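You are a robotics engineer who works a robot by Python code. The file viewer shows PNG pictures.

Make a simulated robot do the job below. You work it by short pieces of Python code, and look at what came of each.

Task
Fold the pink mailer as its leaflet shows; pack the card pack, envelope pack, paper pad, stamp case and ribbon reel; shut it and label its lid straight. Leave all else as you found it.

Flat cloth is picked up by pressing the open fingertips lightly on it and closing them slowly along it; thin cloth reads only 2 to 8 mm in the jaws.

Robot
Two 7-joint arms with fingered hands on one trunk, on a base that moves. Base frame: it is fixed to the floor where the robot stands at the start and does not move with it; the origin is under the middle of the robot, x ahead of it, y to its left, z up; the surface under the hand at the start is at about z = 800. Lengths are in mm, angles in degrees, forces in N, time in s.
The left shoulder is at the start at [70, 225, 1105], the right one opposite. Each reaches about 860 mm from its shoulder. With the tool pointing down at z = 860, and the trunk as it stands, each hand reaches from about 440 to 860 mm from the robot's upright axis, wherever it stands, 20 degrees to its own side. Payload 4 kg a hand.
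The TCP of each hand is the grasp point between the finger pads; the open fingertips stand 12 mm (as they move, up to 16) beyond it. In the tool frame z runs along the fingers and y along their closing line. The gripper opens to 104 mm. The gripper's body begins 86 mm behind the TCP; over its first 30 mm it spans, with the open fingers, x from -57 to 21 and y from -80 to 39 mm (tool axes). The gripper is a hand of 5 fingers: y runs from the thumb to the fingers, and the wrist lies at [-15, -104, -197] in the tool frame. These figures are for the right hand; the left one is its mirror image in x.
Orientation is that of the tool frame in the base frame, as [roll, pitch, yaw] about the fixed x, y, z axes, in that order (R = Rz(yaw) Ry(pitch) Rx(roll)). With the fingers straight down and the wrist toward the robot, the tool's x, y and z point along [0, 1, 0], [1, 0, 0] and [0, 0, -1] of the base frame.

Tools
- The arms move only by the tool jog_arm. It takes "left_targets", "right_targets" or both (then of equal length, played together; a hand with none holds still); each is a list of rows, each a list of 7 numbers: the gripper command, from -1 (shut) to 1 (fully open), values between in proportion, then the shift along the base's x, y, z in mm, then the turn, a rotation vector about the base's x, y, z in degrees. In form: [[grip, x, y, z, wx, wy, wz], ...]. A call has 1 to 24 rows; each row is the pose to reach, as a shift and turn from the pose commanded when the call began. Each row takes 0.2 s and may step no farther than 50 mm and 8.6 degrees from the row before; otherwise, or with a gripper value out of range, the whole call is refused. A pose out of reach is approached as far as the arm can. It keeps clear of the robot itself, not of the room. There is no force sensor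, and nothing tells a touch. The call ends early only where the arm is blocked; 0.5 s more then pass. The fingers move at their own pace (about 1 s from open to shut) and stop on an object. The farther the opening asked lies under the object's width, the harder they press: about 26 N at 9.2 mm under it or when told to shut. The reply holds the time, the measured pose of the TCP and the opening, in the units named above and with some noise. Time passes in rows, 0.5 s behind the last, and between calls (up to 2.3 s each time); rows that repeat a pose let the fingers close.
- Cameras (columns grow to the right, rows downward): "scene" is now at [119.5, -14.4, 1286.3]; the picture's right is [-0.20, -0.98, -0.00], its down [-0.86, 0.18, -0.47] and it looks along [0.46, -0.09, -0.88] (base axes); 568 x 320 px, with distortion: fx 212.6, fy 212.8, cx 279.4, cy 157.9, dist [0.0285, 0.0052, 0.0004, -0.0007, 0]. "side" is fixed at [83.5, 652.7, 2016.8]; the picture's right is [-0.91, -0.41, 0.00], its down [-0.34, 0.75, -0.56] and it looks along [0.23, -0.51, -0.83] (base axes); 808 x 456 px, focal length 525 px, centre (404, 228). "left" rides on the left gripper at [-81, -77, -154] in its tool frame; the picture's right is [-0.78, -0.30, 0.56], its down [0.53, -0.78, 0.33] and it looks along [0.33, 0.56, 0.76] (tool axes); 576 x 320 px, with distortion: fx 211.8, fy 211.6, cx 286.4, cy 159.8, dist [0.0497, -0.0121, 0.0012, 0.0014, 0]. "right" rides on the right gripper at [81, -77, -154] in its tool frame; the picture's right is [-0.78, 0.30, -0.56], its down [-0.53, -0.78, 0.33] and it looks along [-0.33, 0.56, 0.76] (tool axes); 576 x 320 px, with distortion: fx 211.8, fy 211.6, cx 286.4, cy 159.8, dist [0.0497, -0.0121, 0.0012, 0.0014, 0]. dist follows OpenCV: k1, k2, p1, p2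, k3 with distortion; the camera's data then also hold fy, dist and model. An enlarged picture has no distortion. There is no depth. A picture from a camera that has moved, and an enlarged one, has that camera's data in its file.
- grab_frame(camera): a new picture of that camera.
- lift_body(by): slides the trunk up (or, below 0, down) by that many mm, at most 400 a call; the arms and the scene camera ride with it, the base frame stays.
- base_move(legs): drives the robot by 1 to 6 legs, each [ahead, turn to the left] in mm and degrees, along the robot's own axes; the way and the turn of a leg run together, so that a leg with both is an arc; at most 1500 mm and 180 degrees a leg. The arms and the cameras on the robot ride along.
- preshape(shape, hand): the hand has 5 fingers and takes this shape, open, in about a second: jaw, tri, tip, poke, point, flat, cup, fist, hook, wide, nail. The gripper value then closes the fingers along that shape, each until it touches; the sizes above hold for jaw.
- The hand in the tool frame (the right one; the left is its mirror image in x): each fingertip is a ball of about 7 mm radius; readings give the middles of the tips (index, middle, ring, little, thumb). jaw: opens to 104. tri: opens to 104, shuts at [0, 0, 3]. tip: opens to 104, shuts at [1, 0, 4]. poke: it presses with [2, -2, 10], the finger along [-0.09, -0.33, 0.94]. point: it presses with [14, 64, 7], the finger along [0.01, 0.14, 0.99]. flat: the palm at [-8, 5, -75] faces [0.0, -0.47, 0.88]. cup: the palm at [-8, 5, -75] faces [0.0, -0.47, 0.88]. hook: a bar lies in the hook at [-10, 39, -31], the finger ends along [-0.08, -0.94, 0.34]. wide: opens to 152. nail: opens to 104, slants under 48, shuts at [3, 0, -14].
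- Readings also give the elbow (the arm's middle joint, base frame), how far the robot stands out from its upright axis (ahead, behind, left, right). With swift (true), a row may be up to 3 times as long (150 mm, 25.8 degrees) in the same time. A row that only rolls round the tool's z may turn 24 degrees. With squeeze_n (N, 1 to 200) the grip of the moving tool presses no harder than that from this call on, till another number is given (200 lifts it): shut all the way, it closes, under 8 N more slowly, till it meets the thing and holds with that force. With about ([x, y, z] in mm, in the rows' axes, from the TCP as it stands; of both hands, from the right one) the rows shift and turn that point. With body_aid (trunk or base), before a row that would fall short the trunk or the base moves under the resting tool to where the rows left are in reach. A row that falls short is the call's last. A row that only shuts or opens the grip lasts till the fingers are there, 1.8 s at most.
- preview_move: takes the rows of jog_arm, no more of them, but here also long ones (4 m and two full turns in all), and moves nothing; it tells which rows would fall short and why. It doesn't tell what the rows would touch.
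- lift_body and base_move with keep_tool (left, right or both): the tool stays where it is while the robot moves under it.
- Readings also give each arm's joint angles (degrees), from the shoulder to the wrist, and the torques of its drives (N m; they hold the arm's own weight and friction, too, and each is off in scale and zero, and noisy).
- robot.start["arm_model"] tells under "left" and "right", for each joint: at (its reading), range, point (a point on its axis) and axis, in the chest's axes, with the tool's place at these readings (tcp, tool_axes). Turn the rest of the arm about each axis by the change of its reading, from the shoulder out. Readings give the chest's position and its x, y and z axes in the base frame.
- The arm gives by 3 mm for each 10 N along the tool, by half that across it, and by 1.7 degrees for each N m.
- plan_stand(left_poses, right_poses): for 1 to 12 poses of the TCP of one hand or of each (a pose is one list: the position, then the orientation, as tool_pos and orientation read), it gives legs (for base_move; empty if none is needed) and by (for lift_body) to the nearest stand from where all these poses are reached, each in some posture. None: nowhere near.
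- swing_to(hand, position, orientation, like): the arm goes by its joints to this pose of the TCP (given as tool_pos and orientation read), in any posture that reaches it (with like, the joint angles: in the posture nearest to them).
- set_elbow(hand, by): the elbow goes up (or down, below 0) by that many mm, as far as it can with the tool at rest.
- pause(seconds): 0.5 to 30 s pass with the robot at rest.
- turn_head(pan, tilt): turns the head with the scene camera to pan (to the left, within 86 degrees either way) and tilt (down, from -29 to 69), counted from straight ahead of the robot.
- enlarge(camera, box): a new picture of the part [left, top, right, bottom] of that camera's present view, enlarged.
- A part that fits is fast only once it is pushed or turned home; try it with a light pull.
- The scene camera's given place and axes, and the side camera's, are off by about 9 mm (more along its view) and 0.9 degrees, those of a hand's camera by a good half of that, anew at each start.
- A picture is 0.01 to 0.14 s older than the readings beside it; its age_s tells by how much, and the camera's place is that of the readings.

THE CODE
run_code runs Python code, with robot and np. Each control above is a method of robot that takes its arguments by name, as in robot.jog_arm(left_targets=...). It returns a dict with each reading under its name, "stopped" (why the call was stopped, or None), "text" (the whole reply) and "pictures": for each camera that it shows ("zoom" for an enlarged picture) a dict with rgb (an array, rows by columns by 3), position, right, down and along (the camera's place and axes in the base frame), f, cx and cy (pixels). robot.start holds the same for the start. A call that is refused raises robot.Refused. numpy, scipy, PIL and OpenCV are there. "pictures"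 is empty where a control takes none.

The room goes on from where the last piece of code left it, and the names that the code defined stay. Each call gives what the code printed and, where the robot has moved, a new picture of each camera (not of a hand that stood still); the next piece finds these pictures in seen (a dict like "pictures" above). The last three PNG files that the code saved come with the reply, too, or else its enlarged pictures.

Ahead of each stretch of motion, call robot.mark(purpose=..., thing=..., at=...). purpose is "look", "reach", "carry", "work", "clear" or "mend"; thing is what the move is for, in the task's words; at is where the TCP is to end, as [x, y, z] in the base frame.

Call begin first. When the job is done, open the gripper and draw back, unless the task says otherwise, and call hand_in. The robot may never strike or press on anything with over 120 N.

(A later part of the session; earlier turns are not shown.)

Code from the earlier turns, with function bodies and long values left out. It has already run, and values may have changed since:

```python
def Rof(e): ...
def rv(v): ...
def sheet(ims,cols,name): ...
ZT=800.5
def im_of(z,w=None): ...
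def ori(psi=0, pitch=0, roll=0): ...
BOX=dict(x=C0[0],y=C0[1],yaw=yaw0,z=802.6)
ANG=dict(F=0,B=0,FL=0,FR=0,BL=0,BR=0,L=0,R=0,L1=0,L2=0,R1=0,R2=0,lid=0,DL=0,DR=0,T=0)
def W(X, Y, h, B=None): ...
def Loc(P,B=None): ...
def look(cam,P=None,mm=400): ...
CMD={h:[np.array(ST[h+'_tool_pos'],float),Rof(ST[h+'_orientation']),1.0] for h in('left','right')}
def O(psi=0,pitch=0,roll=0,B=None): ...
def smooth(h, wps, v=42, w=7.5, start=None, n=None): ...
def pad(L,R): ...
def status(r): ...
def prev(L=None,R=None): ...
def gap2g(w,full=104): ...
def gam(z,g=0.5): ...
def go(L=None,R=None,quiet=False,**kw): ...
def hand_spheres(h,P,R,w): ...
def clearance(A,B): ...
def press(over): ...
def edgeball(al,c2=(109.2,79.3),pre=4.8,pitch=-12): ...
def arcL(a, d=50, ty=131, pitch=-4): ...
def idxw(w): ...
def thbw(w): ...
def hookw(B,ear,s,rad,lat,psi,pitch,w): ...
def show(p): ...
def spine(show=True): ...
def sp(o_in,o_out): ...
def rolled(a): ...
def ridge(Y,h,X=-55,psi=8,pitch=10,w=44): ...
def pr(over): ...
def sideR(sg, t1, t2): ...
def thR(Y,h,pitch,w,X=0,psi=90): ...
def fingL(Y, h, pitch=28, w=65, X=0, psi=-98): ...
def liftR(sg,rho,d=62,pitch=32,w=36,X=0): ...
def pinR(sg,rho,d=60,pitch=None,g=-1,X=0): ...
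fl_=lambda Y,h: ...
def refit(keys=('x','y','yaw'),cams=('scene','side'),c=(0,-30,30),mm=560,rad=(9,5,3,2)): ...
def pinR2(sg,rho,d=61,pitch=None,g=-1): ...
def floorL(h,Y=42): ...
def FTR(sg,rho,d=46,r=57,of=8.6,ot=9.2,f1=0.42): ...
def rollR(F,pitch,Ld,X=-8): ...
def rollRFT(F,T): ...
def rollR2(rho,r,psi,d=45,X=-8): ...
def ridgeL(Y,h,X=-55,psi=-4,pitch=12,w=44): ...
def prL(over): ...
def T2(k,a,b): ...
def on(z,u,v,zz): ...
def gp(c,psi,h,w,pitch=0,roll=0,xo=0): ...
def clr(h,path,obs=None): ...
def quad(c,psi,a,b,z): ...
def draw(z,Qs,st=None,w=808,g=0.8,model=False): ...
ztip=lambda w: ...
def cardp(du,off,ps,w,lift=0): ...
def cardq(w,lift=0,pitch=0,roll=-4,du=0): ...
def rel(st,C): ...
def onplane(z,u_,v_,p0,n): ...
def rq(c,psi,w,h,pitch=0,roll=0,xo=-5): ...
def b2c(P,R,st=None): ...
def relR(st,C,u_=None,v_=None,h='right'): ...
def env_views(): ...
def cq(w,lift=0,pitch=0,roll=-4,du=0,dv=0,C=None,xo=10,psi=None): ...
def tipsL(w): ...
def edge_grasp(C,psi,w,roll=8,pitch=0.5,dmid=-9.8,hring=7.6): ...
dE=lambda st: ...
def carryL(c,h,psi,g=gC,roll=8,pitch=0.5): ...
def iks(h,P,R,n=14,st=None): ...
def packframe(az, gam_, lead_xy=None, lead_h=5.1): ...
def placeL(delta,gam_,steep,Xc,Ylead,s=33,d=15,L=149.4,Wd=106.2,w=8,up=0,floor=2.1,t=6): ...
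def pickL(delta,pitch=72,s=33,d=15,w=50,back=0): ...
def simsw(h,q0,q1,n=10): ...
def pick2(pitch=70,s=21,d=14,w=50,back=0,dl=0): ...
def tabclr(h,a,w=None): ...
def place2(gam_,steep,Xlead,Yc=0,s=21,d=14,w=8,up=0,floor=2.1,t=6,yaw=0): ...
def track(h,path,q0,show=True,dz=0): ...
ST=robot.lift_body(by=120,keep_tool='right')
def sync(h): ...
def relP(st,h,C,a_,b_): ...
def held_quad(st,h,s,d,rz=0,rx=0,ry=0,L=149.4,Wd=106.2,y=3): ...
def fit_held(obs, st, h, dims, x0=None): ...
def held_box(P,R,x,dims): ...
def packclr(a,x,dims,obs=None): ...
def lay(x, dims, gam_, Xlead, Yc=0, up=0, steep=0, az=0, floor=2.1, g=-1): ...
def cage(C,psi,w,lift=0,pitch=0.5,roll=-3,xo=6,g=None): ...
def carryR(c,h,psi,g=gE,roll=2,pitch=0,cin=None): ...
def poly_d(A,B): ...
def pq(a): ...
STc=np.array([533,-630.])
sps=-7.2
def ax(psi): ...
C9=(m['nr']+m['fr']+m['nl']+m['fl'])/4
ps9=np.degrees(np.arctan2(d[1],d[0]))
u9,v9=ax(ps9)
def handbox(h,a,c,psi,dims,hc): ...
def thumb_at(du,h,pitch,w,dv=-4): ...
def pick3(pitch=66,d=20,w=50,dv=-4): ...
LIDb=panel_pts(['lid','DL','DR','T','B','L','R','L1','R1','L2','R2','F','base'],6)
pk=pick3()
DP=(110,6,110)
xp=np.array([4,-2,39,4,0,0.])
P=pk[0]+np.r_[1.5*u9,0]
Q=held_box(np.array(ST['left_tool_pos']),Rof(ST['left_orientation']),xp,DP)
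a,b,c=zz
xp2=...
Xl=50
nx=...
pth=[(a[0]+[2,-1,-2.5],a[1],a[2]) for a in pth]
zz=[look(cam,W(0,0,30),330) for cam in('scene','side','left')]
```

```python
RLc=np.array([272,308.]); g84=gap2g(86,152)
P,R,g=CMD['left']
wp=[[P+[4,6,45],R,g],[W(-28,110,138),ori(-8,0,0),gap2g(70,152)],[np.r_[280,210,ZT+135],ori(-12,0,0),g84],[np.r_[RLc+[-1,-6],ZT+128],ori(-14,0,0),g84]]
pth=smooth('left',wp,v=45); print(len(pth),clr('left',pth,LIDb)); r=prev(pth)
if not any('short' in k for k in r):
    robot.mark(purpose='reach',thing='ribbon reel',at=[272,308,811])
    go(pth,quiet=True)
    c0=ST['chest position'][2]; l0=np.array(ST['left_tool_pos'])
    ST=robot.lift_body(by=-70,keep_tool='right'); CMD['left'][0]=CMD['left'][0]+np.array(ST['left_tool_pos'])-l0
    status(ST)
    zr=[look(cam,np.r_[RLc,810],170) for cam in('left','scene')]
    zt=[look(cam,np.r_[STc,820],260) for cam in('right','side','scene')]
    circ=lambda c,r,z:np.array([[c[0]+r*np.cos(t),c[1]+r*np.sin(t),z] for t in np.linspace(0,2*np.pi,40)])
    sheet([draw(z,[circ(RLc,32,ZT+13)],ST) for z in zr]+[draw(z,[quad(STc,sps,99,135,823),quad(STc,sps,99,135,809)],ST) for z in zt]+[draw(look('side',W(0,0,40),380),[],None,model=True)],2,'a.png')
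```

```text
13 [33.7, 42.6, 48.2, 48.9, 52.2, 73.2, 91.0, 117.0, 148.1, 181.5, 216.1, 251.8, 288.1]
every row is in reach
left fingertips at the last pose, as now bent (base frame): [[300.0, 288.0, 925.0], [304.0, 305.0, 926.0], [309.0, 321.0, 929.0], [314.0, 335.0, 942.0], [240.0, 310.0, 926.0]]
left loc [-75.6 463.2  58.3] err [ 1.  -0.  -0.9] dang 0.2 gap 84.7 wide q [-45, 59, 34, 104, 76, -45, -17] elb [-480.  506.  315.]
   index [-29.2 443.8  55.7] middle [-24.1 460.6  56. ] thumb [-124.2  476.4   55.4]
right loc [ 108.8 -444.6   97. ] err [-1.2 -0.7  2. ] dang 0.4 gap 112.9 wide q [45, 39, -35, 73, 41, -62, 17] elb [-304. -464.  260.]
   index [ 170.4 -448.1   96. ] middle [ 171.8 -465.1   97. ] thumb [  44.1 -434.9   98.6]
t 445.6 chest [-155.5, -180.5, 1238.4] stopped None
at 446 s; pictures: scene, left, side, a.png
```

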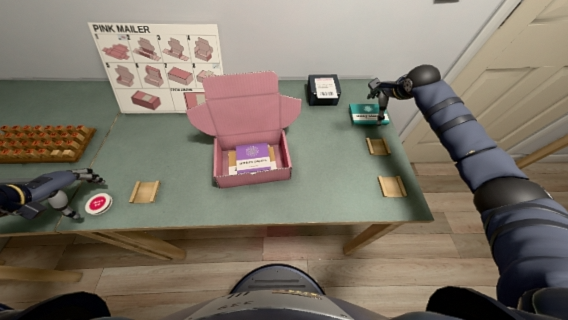

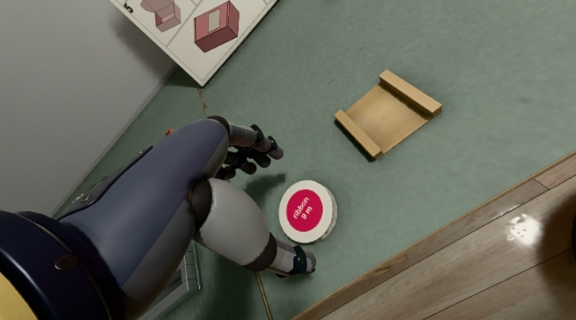

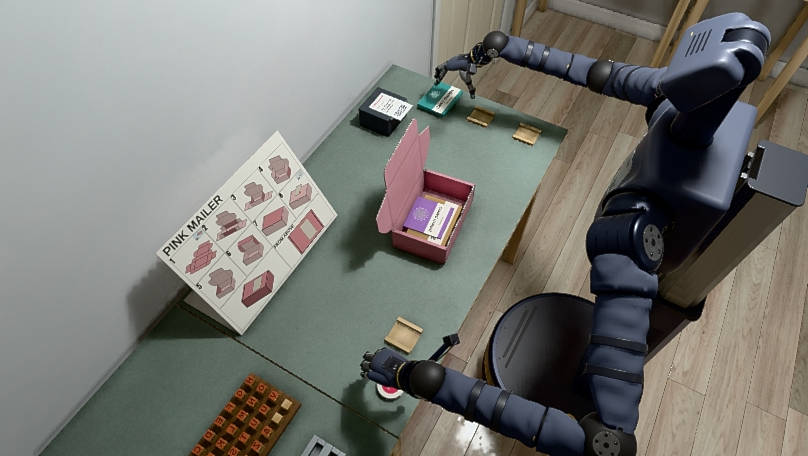

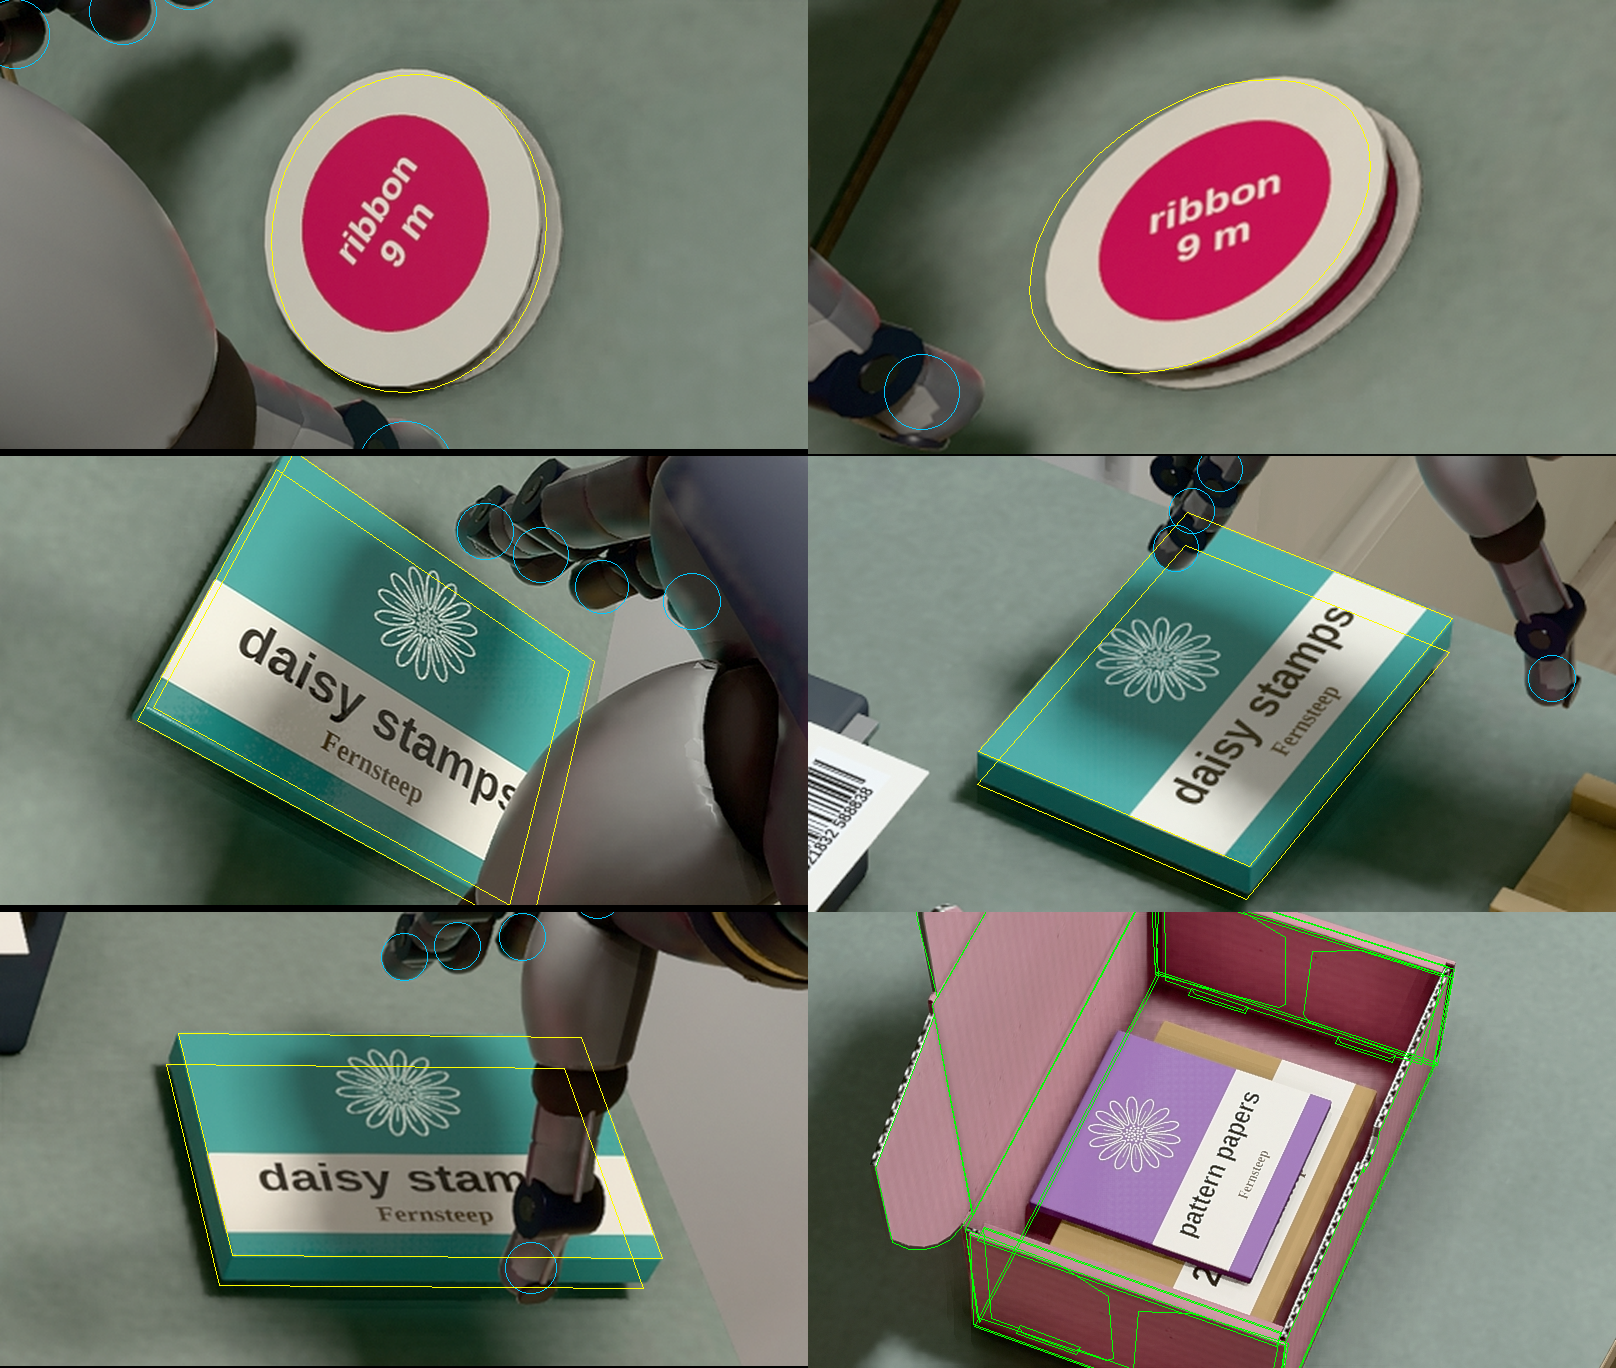

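```python
G=rq(STc,sps,99,13.0,0,2,xo=-10); gS=gap2g(78,152)
sin_=(np.r_[STc,ZT+15.5]-G[0])@G[1]
pR=smooth('right',[[G[0]+[-4,3,48],G[1],gap2g(116,152)],[G[0],G[1],gap2g(113,152)]],v=32)
RLc=np.array([272.8,308.6]); GL=gp(RLc,-14,7.8+3.8,64,0,0,2.5); gRl=gap2g(45,152)
rin=(np.r_[RLc,ZT+6.5]-GL[0])@GL[1]
pL=smooth('left',[[GL[0]+[0,0,22],GL[1],gap2g(84,152)],[GL[0],GL[1],gap2g(80,152)]],n=len(pR))
pR+=[(G[0],G[1],gS)]*2; pL+=[(GL[0],GL[1],gRl)]*2
lift=[G[0]+[0,0,16],G[1],gS]
wpS=[carryR((500,-600),62,-6,gS,cin=sin_),carryR((405,-480),100,-3,gS,cin=sin_),carryR(W(-8,-165,0),122,1,gS,cin=sin_),carryR(W(0,-12,0),116,1.4,gS,cin=sin_),carryR(W(3,0,0),80,1.4,gS,cin=sin_),carryR(W(4,0,0),32,1.4,gS,cin=sin_)]
pthS=smooth('right',wpS,v=45,start=lift); print(len(pthS),clr('right',[(a[0],a[1],gap2g(99,152)) for a in pthS],LIDb)); xs=np.r_[sin_,0,0,0]; print([packclr(a,xs,(135,99,14)) for a in pthS])
r=prev(pL,pR+[tuple(lift)]+pthS)
if not any('short' in k for k in r):
    robot.mark(purpose='reach',thing='stamp case',at=G[0].tolist())
    go(pL,pR,quiet=True,squeeze_n=10)
    print(ST['right_finger_gap'],relP(ST,'right',STc,*ax(sps))); print(ST['left_finger_gap'],relP(ST,'left',RLc,*ax(-14)))
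    robot.mark(purpose='carry',thing='stamp case',at=wpS[-1][0].tolist())
    go(None,[(G[0]+[0,0,dz],G[1],gS) for dz in(6,16)],quiet=True)
    print(ST['right_finger_gap'],relP(ST,'right',STc,*ax(sps))); print(ST['left_finger_gap'],relP(ST,'left',RLc,*ax(-14)))
    zt=[look(cam,np.r_[STc,835],260) for cam in('right','side')]; zr=[look(cam,np.r_[RLc,810],170) for cam in('left','scene')]
    sheet([draw(z,[quad(STc,sps,99,135,839)],ST) for z in zt]+[draw(z,[circ(RLc,32,ZT+13)],ST) for z in zr],2,'a.png')
```

```text
15 [159.7, 144.3, 133.8, 130.6, 133.2, 98.1, 63.2, 36.1, 26.7, 25.6, 23.4, 20.7, 18.0, 10.8, 7.2]
[220.4, 190.9, 162.0, 130.5, 96.9, 61.2, 32.8, 34.2, 39.2, 37.6, 34.9, 32.2, 32.0, 25.0, 20.6]
every row is in reach
left fingertips at the last pose, as now bent (base frame): [[320.0, 287.0, 807.0], [324.0, 304.0, 808.0], [329.0, 320.0, 810.0], [331.0, 334.0, 826.0], [224.0, 318.0, 808.0]]
right fingertips at the last pose, as now bent (base frame): [[424.0, -142.0, 833.0], [427.0, -159.0, 832.0], [429.0, -176.0, 836.0], [425.0, -192.0, 855.0], [297.0, -151.0, 836.0]]
91.2 [(50.5, 15.5, 11.8), (50.6, -1.7, 11.4), (49.3, -18.6, 15.0), (45.5, -33.4, 28.5), (-62.7, 10.9, 14.4)]
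56.7 [(37.2, -10.1, 8.9), (37.9, 7.2, 8.4), (31.9, 24.4, 11.9), (33.1, 38.4, 25.1), (-35.0, -3.8, 9.5)]
91.1 [(53.7, 14.5, 28.4), (53.0, -1.8, 27.4), (52.5, -18.5, 31.3), (47.6, -33.8, 43.8), (-60.2, 10.8, 30.2)]
56.5 [(37.5, -10.2, 8.7), (37.2, 7.6, 8.0), (32.3, 24.3, 11.7), (33.5, 38.3, 24.9), (-35.9, -3.9, 9.6)]
at 449 s; pictures: scene, right, left, side, a.png
```

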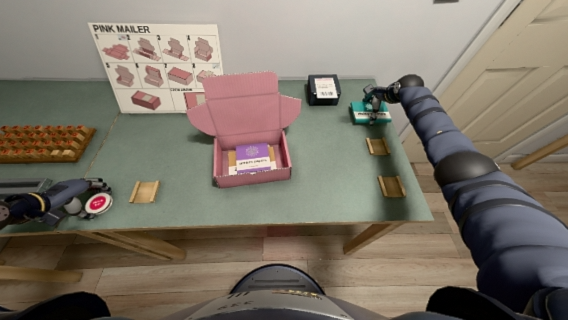

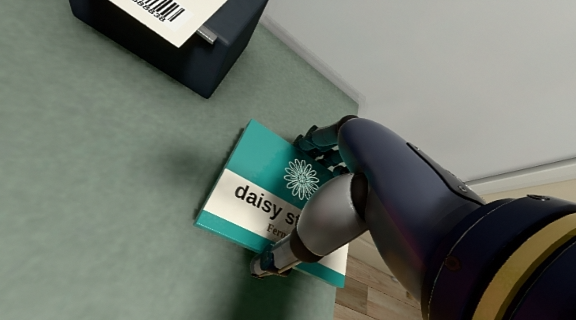

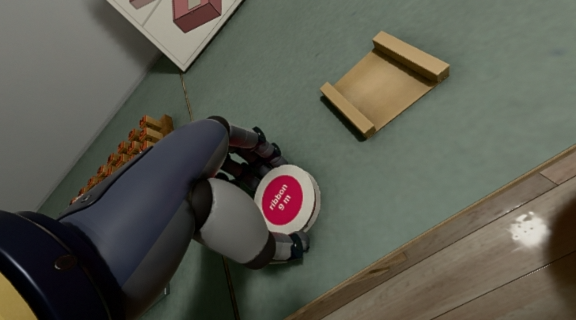

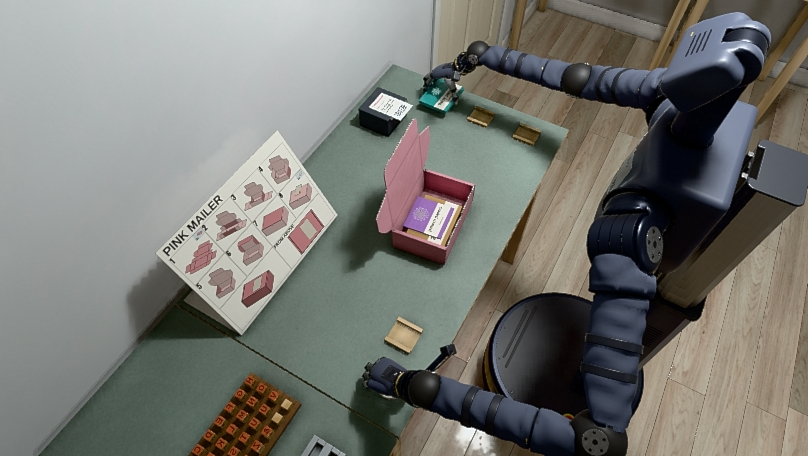

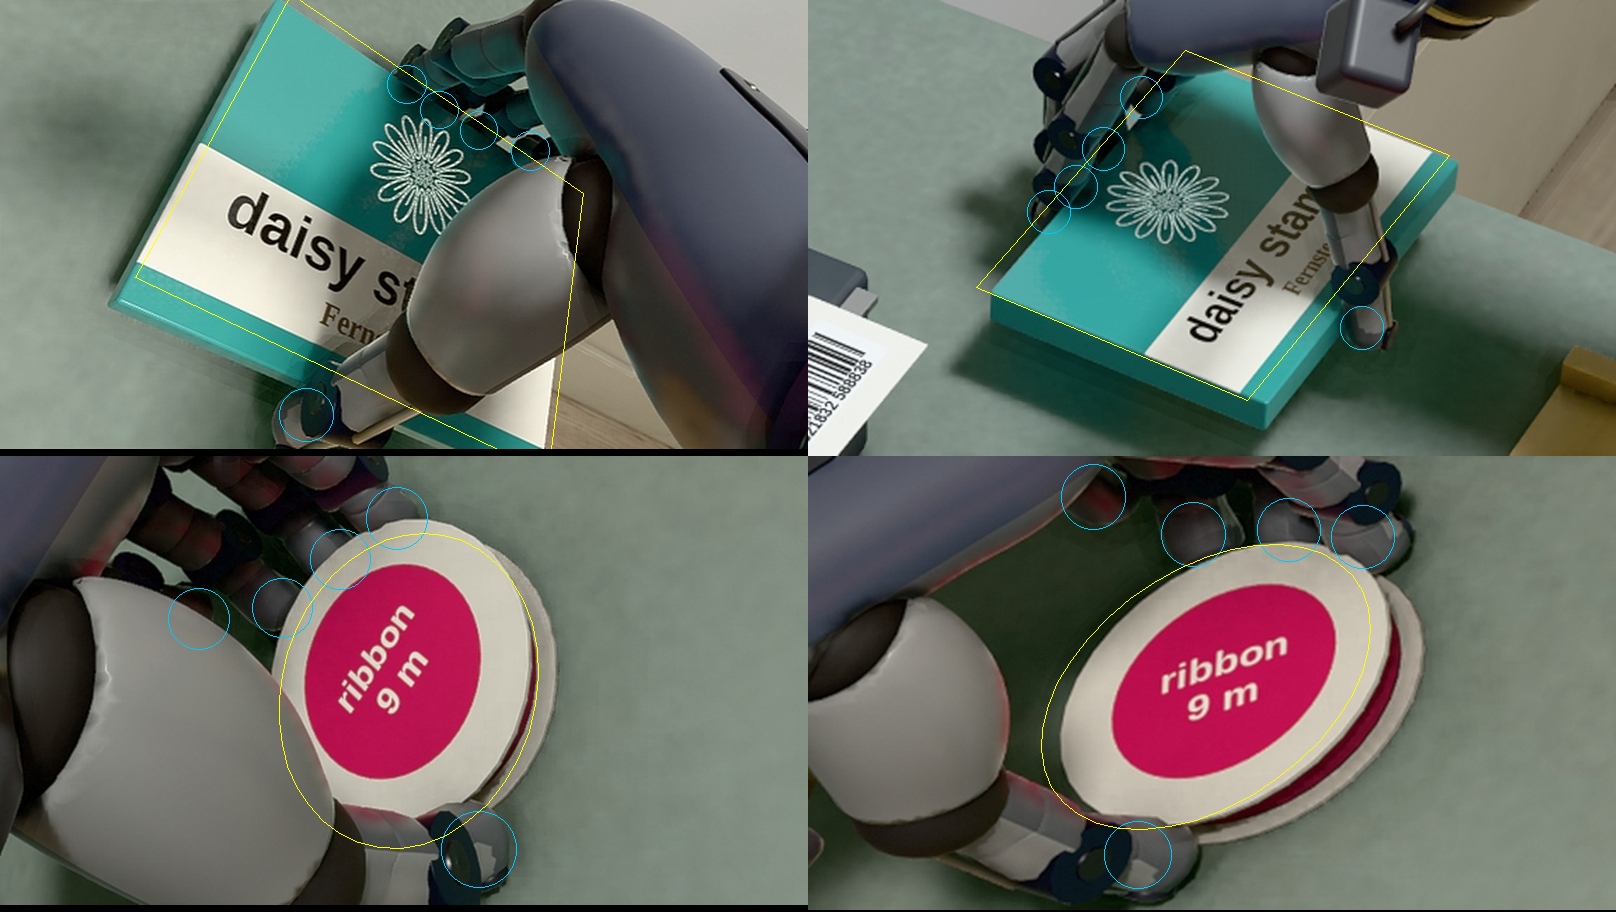

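```python
wpS[-1]=carryR(W(4,0,0),38,1.4,gS,cin=sin_); wpS.append(carryR(W(4,0,0),30.5,1.4,gS,cin=sin_))
pthS=smooth('right',wpS[:-1],v=44)+[tuple(wpS[-1])]
go(None,pthS)
zz=[look(cam,W(0,0,30),330) for cam in('side','right')]
sheet([draw(z,[quad(W(4,0,0)[:2],1.4,99,135,ZT+37.5)],ST) for z in zz],2,'a.png')
```

```text
left loc [-74.7 465.7  12.6] err [ 0.4 -1.5  1. ] dang 0.4 gap 57.0 wide q [-40, 58, 24, 98, 76, -39, -21] elb [-467.  498.  299.]
   index [-41.4 449.8   9. ] middle [-36.1 466.5   9. ] thumb [-109.7  475.4    8.9]
right loc [ 2.9 10.9 35.5] err [-1.1  0.9  4.2] dang 0.7 gap 99.5 wide q [36, 3, -63, 89, 3, -81, 58] elb [-274. -264.  178.]
   index [56.7 15.9 32.6] middle [56.  -0.3 31.7] thumb [-58.3  11.7  34.6]
t 452.6 chest [-155.4, -181.3, 1237.1] stopped None
at 453 s; pictures: scene, right, side, a.png
```

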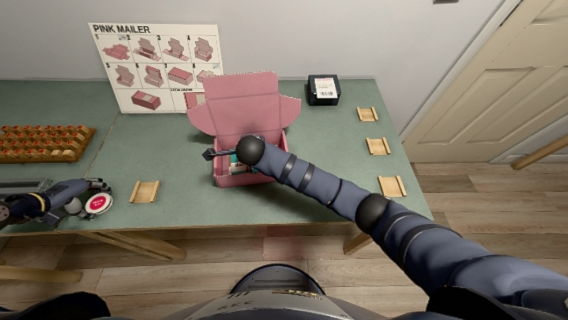

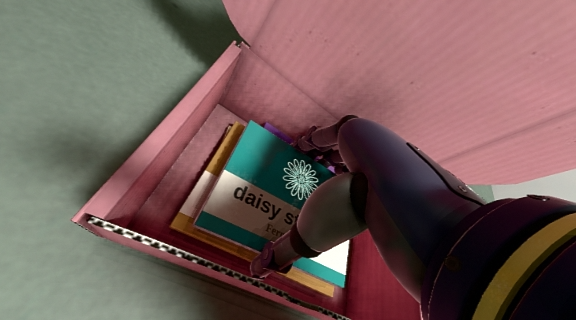

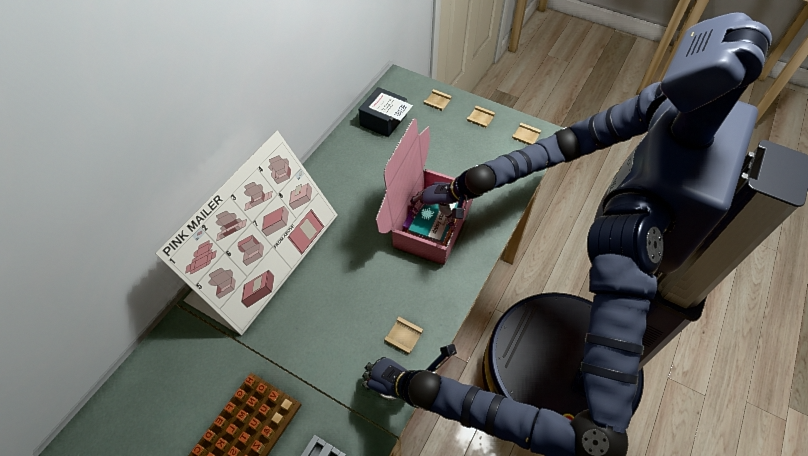

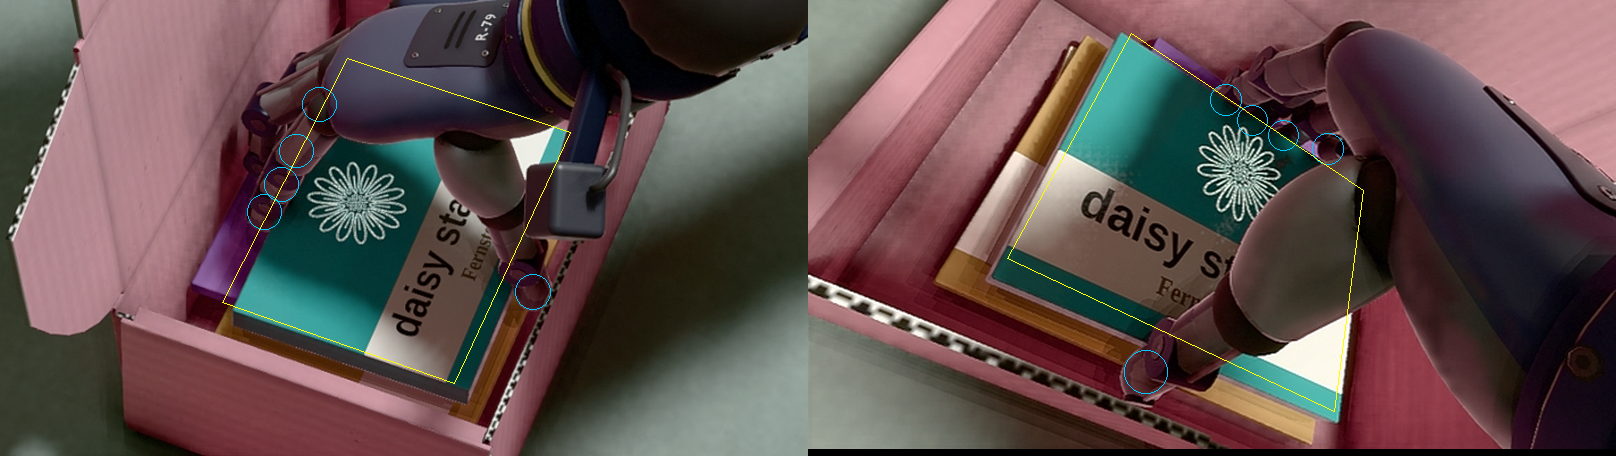

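```python
def lidframe(phi,Xh=79.5,hh=75.6):
    f=np.radians(phi); return np.array([Xh,0,hh]),np.array([-np.cos(f),0,np.sin(f)]),np.array([-np.sin(f),0,-np.cos(f)])
def flapframe(s,phi,th):
    H,ea,ni=lidframe(phi); t=np.radians(th); ey=np.array([0,s,0.])
    return H+105*ey,ea,np.cos(t)*ey+np.sin(t)*ni,-np.cos(t)*ni+np.sin(t)*ey
def toW(p,R=None):
    P=W(*p); return P if R is None else (P,rv([0,0,BOX['yaw']])@R)
def fork(s,th,rot,w,a=100,d=50,beta=22,phi=96,back=0):
    o,ea,ed,_=flapframe(s,phi,th); _,_,hd,hn=flapframe(s,phi,rot); b=np.radians(beta)
    z=-(np.cos(b)*hd+np.sin(b)*ea); R=np.c_[np.cross(hn,z),hn,z]
    P,R=toW(o+a*ea+d*ed-R@[0,0,3+back],R); return [P,R,gap2g(w,152) if w>0 else -1]
P,R,g=CMD['right']; g109=gap2g(109,152)
rel_=[(P,R,g109),(P+[0,0,10],R,g109)]
wR=[[P+[-2,0,55],R,gap2g(104,152)],[W(-12,-50,125),O(0,0,8),gap2g(85,152)],[W(5,-175,160),O(0,0,38),gap2g(60,152)],[W(55,-222,190),O(0,0,60),gap2g(44,152)],fork(-1,0,0,42,back=50)]
pR=rel_+smooth('right',wR,v=45,w=8.2,start=rel_[-1])
def carryRl(c,h,psi): 
    R=ori(psi,0,0); return [np.r_[c[0],c[1],ZT+h]-R@rin,R,gRl]
wL=[carryRl(RLc,20,-14),carryRl((290,250),70,-13),carryRl(W(-15,170,0),112,-11),carryRl(W(0,20,0),108,-8),carryRl(W(1,0,0),70,-8),carryRl(W(1,0,0),47.5,-8)]
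pL=[tuple(CMD['left'])]*4+smooth('left',wL,v=42)
L_,R_=pad(pL,pR); print(len(pL),len(pR))
print('R box',clr('right',pR,LIDb)); print('L box',clr('left',[(a[0],a[1],gap2g(64,152)) for a in pL],LIDb))
print('hands',[clearance(hand_spheres('left',a[0],a[1],64),hand_spheres('right',b[0],b[1],(b[2]+1)*76))[0] for a,b in zip(L_,R_)])
r=prev(pL,pR)
for h,s in(('left',1),('right',-1)):
    print(h); o=track(h,smooth(h,[fork(s,0,0,42,back=50),fork(s,0,0,0),fork(s,50,35,0),fork(s,100,66,0)],v=80,w=25),ST[h+'_joint angles'],True)
a,b=fork(1,100,66,0),fork(-1,100,66,0); print(clearance(hand_spheres('left',a[0],a[1],2),hand_spheres('right',b[0],b[1],2)))
```

```text
18 13
R box [2.3, 2.9, 10.0, 25.8, 38.7, 41.3, 41.1, 38.9, 36.7, 34.2, 36.5, 35.4, 31.6]
L box [297.3, 297.3, 297.3, 297.3, 287.8, 247.2, 211.7, 175.7, 139.2, 104.1, 73.9, 55.7, 32.8, 27.3, 33.0, 30.3, 27.0, 18.9]
hands [np.float64(282.0), np.float64(282.8), np.float64(289.0), np.float64(326.2), np.float64(361.1), np.float64(377.6), np.float64(399.3), np.float64(416.1), np.float64(417.6), np.float64(400.8), np.float64(380.9), np.float64(352.0), np.float64(312.1), np.float64(272.2), np.float64(235.0), np.float64(200.1), np.float64(177.5), np.float64(172.3)]
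every row is in reach
left fingertips at the last pose, as now bent (base frame): [[395.0, -173.0, 848.0], [399.0, -157.0, 848.0], [395.0, -139.0, 851.0], [399.0, -125.0, 864.0], [325.0, -157.0, 849.0]]
right fingertips at the last pose, as now bent (base frame): [[509.0, -354.0, 994.0], [507.0, -361.0, 978.0], [506.0, -370.0, 965.0], [502.0, -390.0, 957.0], [395.0, -362.0, 1002.0]]
left
[298 290 848] [-33  60  25  97  80 -47 -18] 0.0 33
[323 272 878] [-26  61  23  96  83 -52 -13] 0.0 40
[345 254 905] [-19  63  19  94  87 -55  -9] 0.0 47
[365 234 927] [-11  64  14  93  90 -58  -5] 0.0 51
[383 214 945] [ -3  64   9  91  93 -59  -1] 0.0 53
[399 193 960] [  4  62   4  89  94 -61   3] 0.0 54
[413 171 972] [  9  60   2  88  95 -62   7] 0.0 53
[424 148 981] [ 12  57   0  87  96 -62  11] 0.0 53
[433 125 988] [ 14  54  -1  87  96 -61  14] 0.0 54
[440 101 992] [ 15  51  -1  87  96 -60  18] 0.0 55
[444  77 994] [ 15  48  -1  88  97 -58  21] 0.0 56
[446  52 995] [ 14  44  -1  89  96 -56  25] 0.0 55
[446  22 987] [ 14  42  -3  91  93 -54  27] 0.0 53
[445   0 977] [ 13  40  -5  94  89 -50  30] 0.0 50
[437  -7 977] [  7  41  -5 104  73 -41  48] 0.0 40
[424 -10 979] [  1  38  -3 113  51 -40  68] 0.0 31
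[411 -14 980] [ -3  30   0 121  31 -47  80] 0.0 23
[404 -21 981] [ -5  19  -1 126  13 -53  86] 0.0 18
[400 -32 982] [ -5   9  -4 129  -5 -58  91] 0.0 15
[396 -45 982] [ -5   1  -9 129 -24 -62  97] 0.0 15
[395 -61 982] [ -4  -5 -16 126 -42 -66 106] 0.0 18
right
[ 375 -187  856] [ 37   9 -59  94  11 -79  56] 0.0 32
[ 386 -220  879] [ 38  15 -54  98  19 -77  54] 0.0 38
[ 396 -249  899] [ 39  20 -51 100  26 -74  52] 0.0 41
[ 406 -274  916] [ 40  24 -47 100  33 -72  51] 0.0 43
[ 414 -294  932] [ 41  27 -44  99  40 -69  48] 0.0 45
[ 422 -311  945] [ 41  29 -42  97  47 -66  46] 0.0 47
[ 429 -325  957] [ 42  31 -40  95  54 -64  44] 0.0 49
[ 436 -336  967] [ 42  32 -38  93  60 -62  41] 0.0 51
[ 441 -345  975] [ 42  33 -36  91  65 -60  39] 0.0 53
[ 445 -351  982] [ 41  33 -34  89  70 -59  36] 0.0 55
[ 449 -355  987] [ 41  33 -32  86  75 -58  34] 0.0 56
[ 452 -358  991] [ 40  32 -31  84  80 -57  31] 0.0 55
[ 454 -360  993] [ 39  32 -29  82  84 -56  29] 0.0 55
[ 456 -361  995] [ 38  31 -27  80  87 -56  27] 0.0 54
[ 456 -361  995] [ 36  29 -24  78  91 -56  25] 0.0 52
[ 456 -349  990] [ 36  28 -25  79  90 -55  25] 0.0 51
[ 454 -326  980] [ 35  26 -26  80  87 -53  27] 0.0 49
[ 452 -313  977] [ 33  26 -27  82  84 -50  30] 0.0 49
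[ 448 -309  977] [ 30  28 -28  89  75 -45  41] 0.0 51
[ 440 -306  978] [ 27  29 -29  96  63 -41  55] 0.0 48
[ 432 -304  979] [ 23  28 -28 102  49 -42  67] 0.0 42
[ 423 -302  980] [ 19  25 -26 107  35 -45  77] 0.0 37
[ 416 -300  980] [ 15  21 -24 112  23 -49  84] 0.0 32
[ 412 -296  981] [ 13  16 -23 115  11 -53  88] 0.0 29
[ 408 -290  981] [ 10  11 -24 117   0 -56  92] 0.0 27
[ 405 -283  982] [  8   6 -26 117 -11 -59  96] 0.0 27
[ 403 -275  982] [  7   1 -28 117 -22 -62 101] 0.0 24
[ 401 -265  982] [  7  -3 -31 116 -33 -65 107] 0.0 20
[ 400 -255  982] [  8  -6 -35 113 -43 -69 113] 0.0 17
(np.float64(74.0), 59, 59)
at 453 s; pictures: scene, side
```

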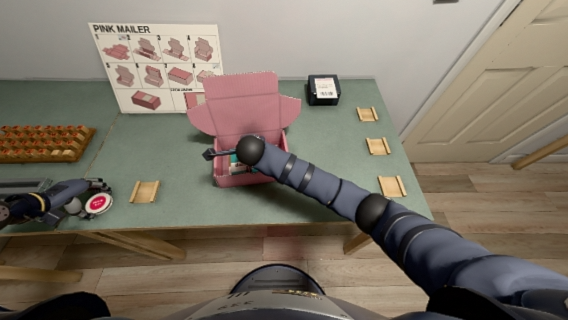

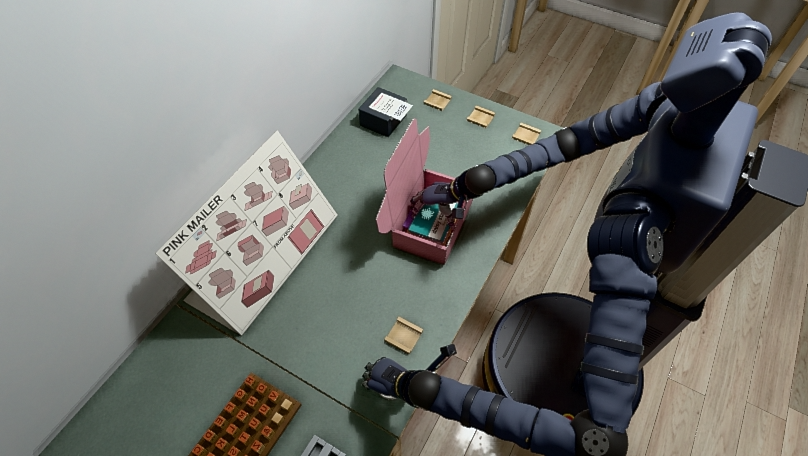

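```python
robot.mark(purpose='clear',thing='stamp case',at=wR[-1][0].tolist())
go([tuple(CMD['left']),tuple(carryRl(RLc,11,-14)),tuple(carryRl(RLc,20,-14))],[rel_[0],rel_[0],rel_[1]],quiet=True,squeeze_n=10)
print(ST['left_finger_gap'],ST['right_finger_gap'])
z=look('left',np.r_[RLc,825],170); im0=draw(z,[circ(RLc,32,ZT+26.5)],ST)
if ST['left_finger_gap']>53:
    pR=smooth('right',wR,v=45,w=8.2); pL=smooth('left',wL[1:],v=40)
    L_,R_=pad(pL,pR); cl=[clearance(hand_spheres('left',a[0],a[1],64),hand_spheres('right',b[0],b[1],(b[2]+1)*76))[0] for a,b in zip(L_,R_)]; print(min(cl))
    robot.mark(purpose='carry',thing='ribbon reel',at=wL[-1][0].tolist())
    go(pL,pR)
zz=[look(cam,W(0,0,40),300) for cam in('side','left','right')]
sheet([im0]+[draw(z,[circ(W(1,0,0),32,ZT+54)],ST) for z in zz],2,'a.png')
```

```text
56.0 100.1
172.3
left loc [-0.  -4.4 51.3] err [-0.6 -1.9 -1.3] dang 0.2 gap 56.3 wide q [25, 19, -45, 109, 5, -86, 46] elb [-260.  279.  150.]
   index [ 34.7 -16.8  47.6] middle [38.3  0.3 47.5] thumb [-36.4   1.4  48. ]
right loc [  90.1 -205.9  192.4] err [-1.9 -1.7 -2.4] dang 0.2 gap 40.9 wide q [34, 25, -16, 79, 85, -61, 24] elb [-310. -396.  194.]
   index [ 119.2 -200.6  194.7] middle [ 116.6 -206.1  178.3] thumb [  61.3 -202.9  195.4]
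t 462.4 chest [-154.9, -181.8, 1237.6] stopped None
at 462 s; pictures: scene, right, left, side, a.png
```

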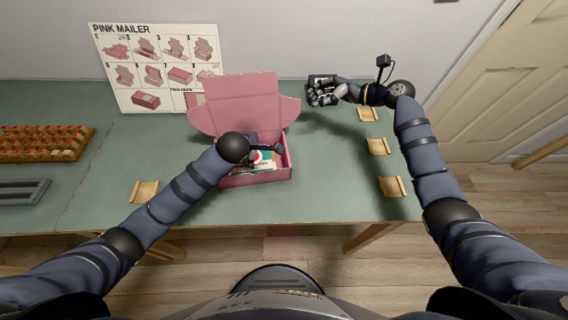

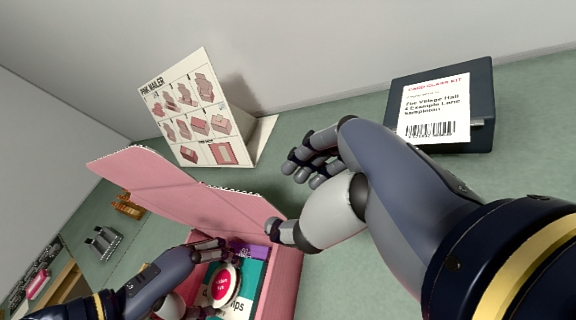

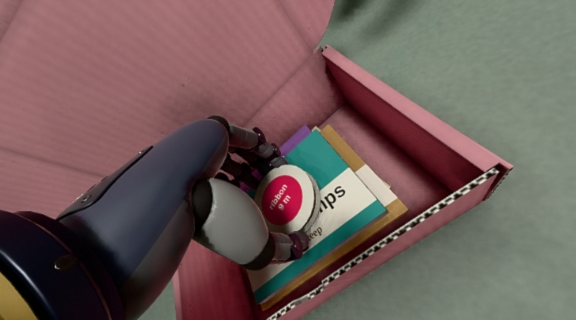

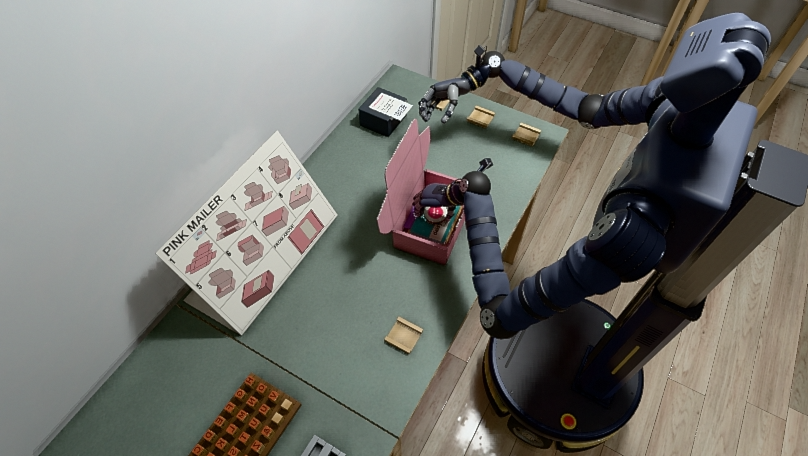

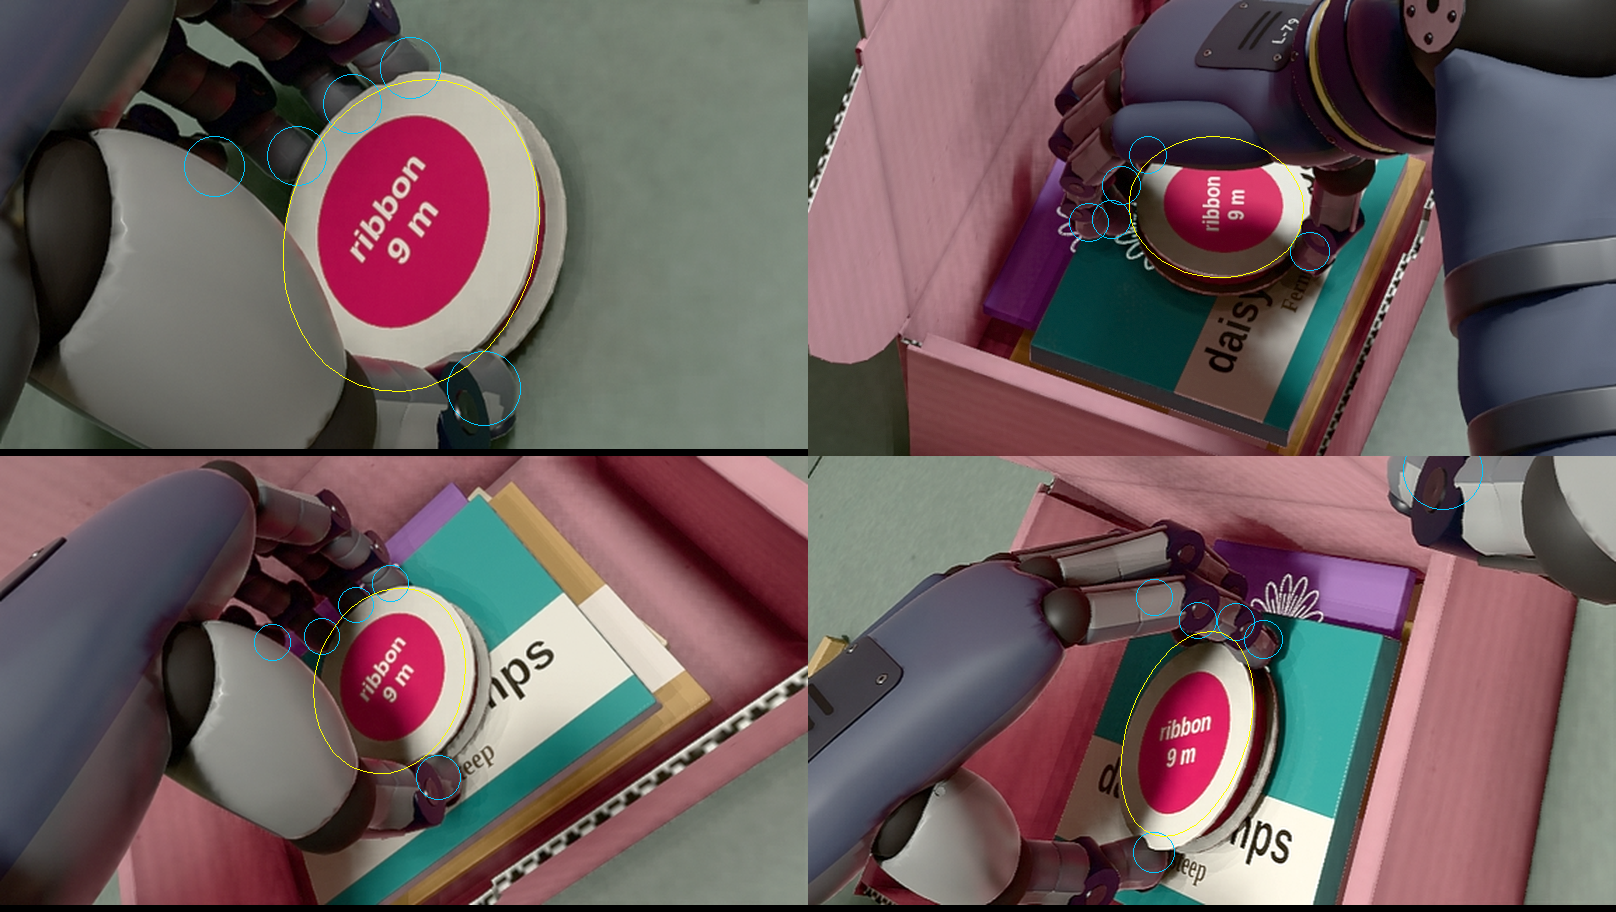

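```python
P,R,g=CMD['left']; P1=P-[0,0,2.5]; g80=gap2g(80,152)
rel_=[(P1,R,g),(P1,R,g80)]
wL=[[P1+[0,0,14],R,g80],[P1+[-4,4,55],R,g80],[W(-12,55,130),O(-5,0,-10),gap2g(70,152)],[W(5,175,160),O(0,0,-38),gap2g(56,152)],[W(55,222,190),O(0,0,-60),gap2g(44,152)],fork(1,0,0,42,back=50)]
pL=rel_+smooth('left',wL,v=45,w=8.2,start=rel_[-1]); print(clr('left',pL,LIDb)); r=prev(pL)
if not any('short' in k for k in r):
    robot.mark(purpose='clear',thing='ribbon reel',at=wL[-1][0].tolist())
    go(pL)
    zs=refit(('x','y','yaw','lid','B','DL','DR','T'),c=(20,0,120),mm=620); print(BOX,ANG)
    sheet([draw(z,[],ST,model=True) for z in zs]+[draw(look(cam,W(0,0,40),330),[],None) for cam in('scene','side')],2,'a.png')
```

```text
[25.7, 13.2, 22.9, 36.8, 43.8, 42.2, 40.4, 39.0, 35.8, 37.0, 35.7, 31.6]
every row is in reach
left fingertips at the last pose, as now bent (base frame): [[483.0, 41.0, 995.0], [482.0, 48.0, 979.0], [475.0, 57.0, 965.0], [475.0, 74.0, 957.0], [411.0, 43.0, 997.0]]
left loc [ 92.6 203.7 193.9] err [ 0.6 -0.5 -0.9] dang 0.2 gap 41.7 wide q [14, 37, 7, 90, 90, -63, 25] elb [-306.  389.  186.]
   index [120.  198.  195.4] middle [119.4 204.9 179.5] thumb [ 65.3 200.6 196. ]
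right loc [  91.2 -205.4  193.5] err [-0.8 -1.3 -1.3] dang 0.2 gap 40.9 wide q [34, 25, -16, 79, 85, -61, 24] elb [-310. -396.  194.]
   index [ 120.4 -200.1  195.8] middle [ 117.7 -205.6  179.4] thumb [  62.4 -202.4  196.5]
t 466.1 chest [-155.2, -181.0, 1237.6] stopped None
n [176, 224] med 0.35
{'x': 357.0, 'y': -158.7, 'yaw': 1.9, 'lid': 0.1, 'B': 84.3, 'DL': 0.1, 'DR': 2.4, 'T': 0.2}
{'x': np.float64(356.95468406269543), 'y': np.float64(-158.69950054505918), 'yaw': np.float64(1.9035846795789515), 'z': 802.6, 'rx': 0, 'ry': 0} {'F': 89, 'B': np.float64(84.31442755111945), 'FL': 89, 'FR': 89, 'BL': 89, 'BR': 89, 'L': 90, 'R': 90, 'L1': 86, 'L2': 94, 'R1': 88, 'R2': 92, 'lid': np.float64(0.06373831797840905), 'DL': np.float64(0.13090843514976802), 'DR': np.float64(2.426704972780512), 'T': np.float64(0.17226792918666725)}
at 466 s; pictures: scene, left, side, a.png
```

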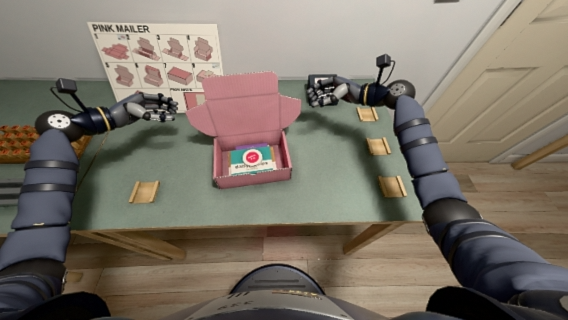

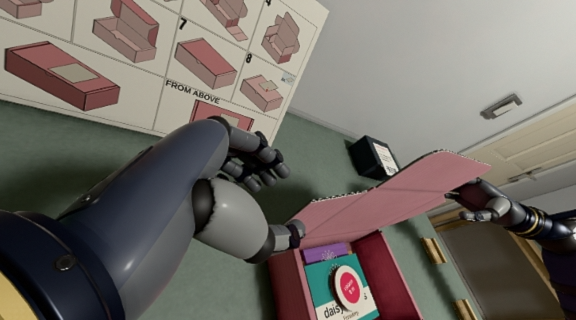

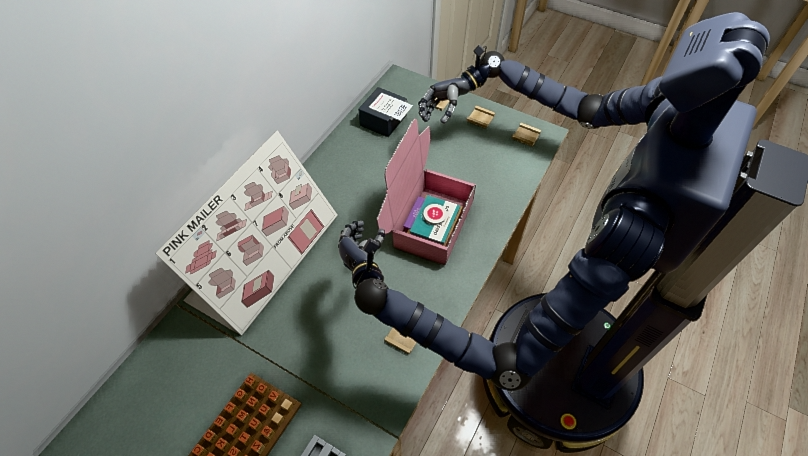

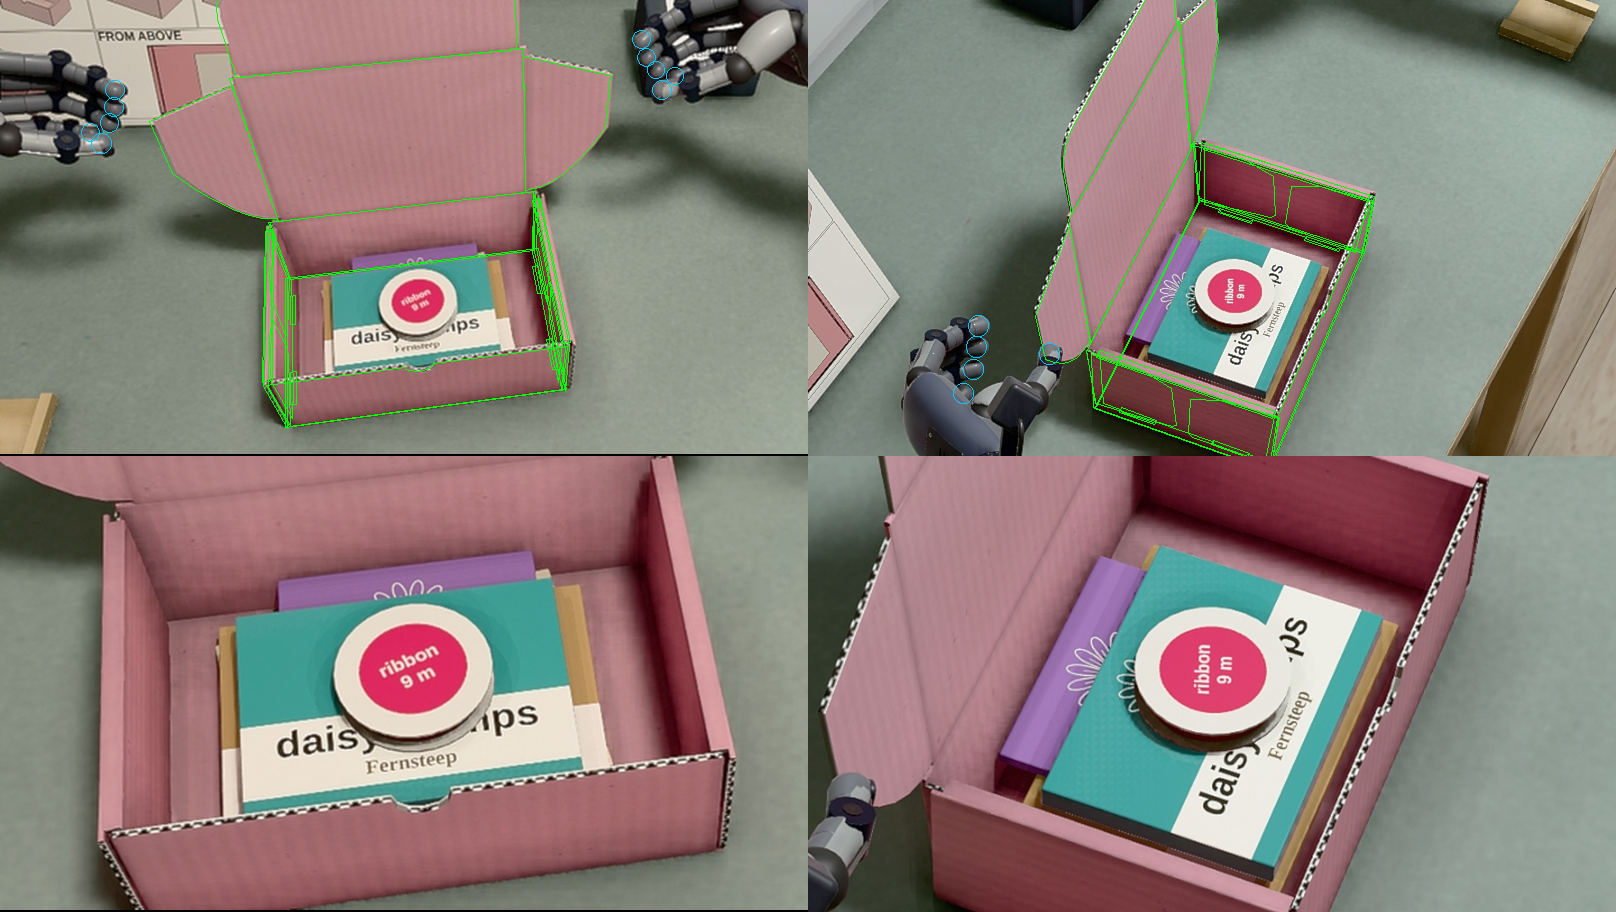

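```python
ims=[]
for cam,box in [('left',[70,0,200,73]),('left',[160,25,310,109]),('side',[255,170,345,260]),('side',[195,225,295,320])]:
    z=robot.enlarge(camera=cam,box=box)['pictures']['zoom']; ims.append(im_of(gam(z,0.75),808))
sheet(ims,2,'a.png')
```

```text
at 466 s; pictures: a.png
```

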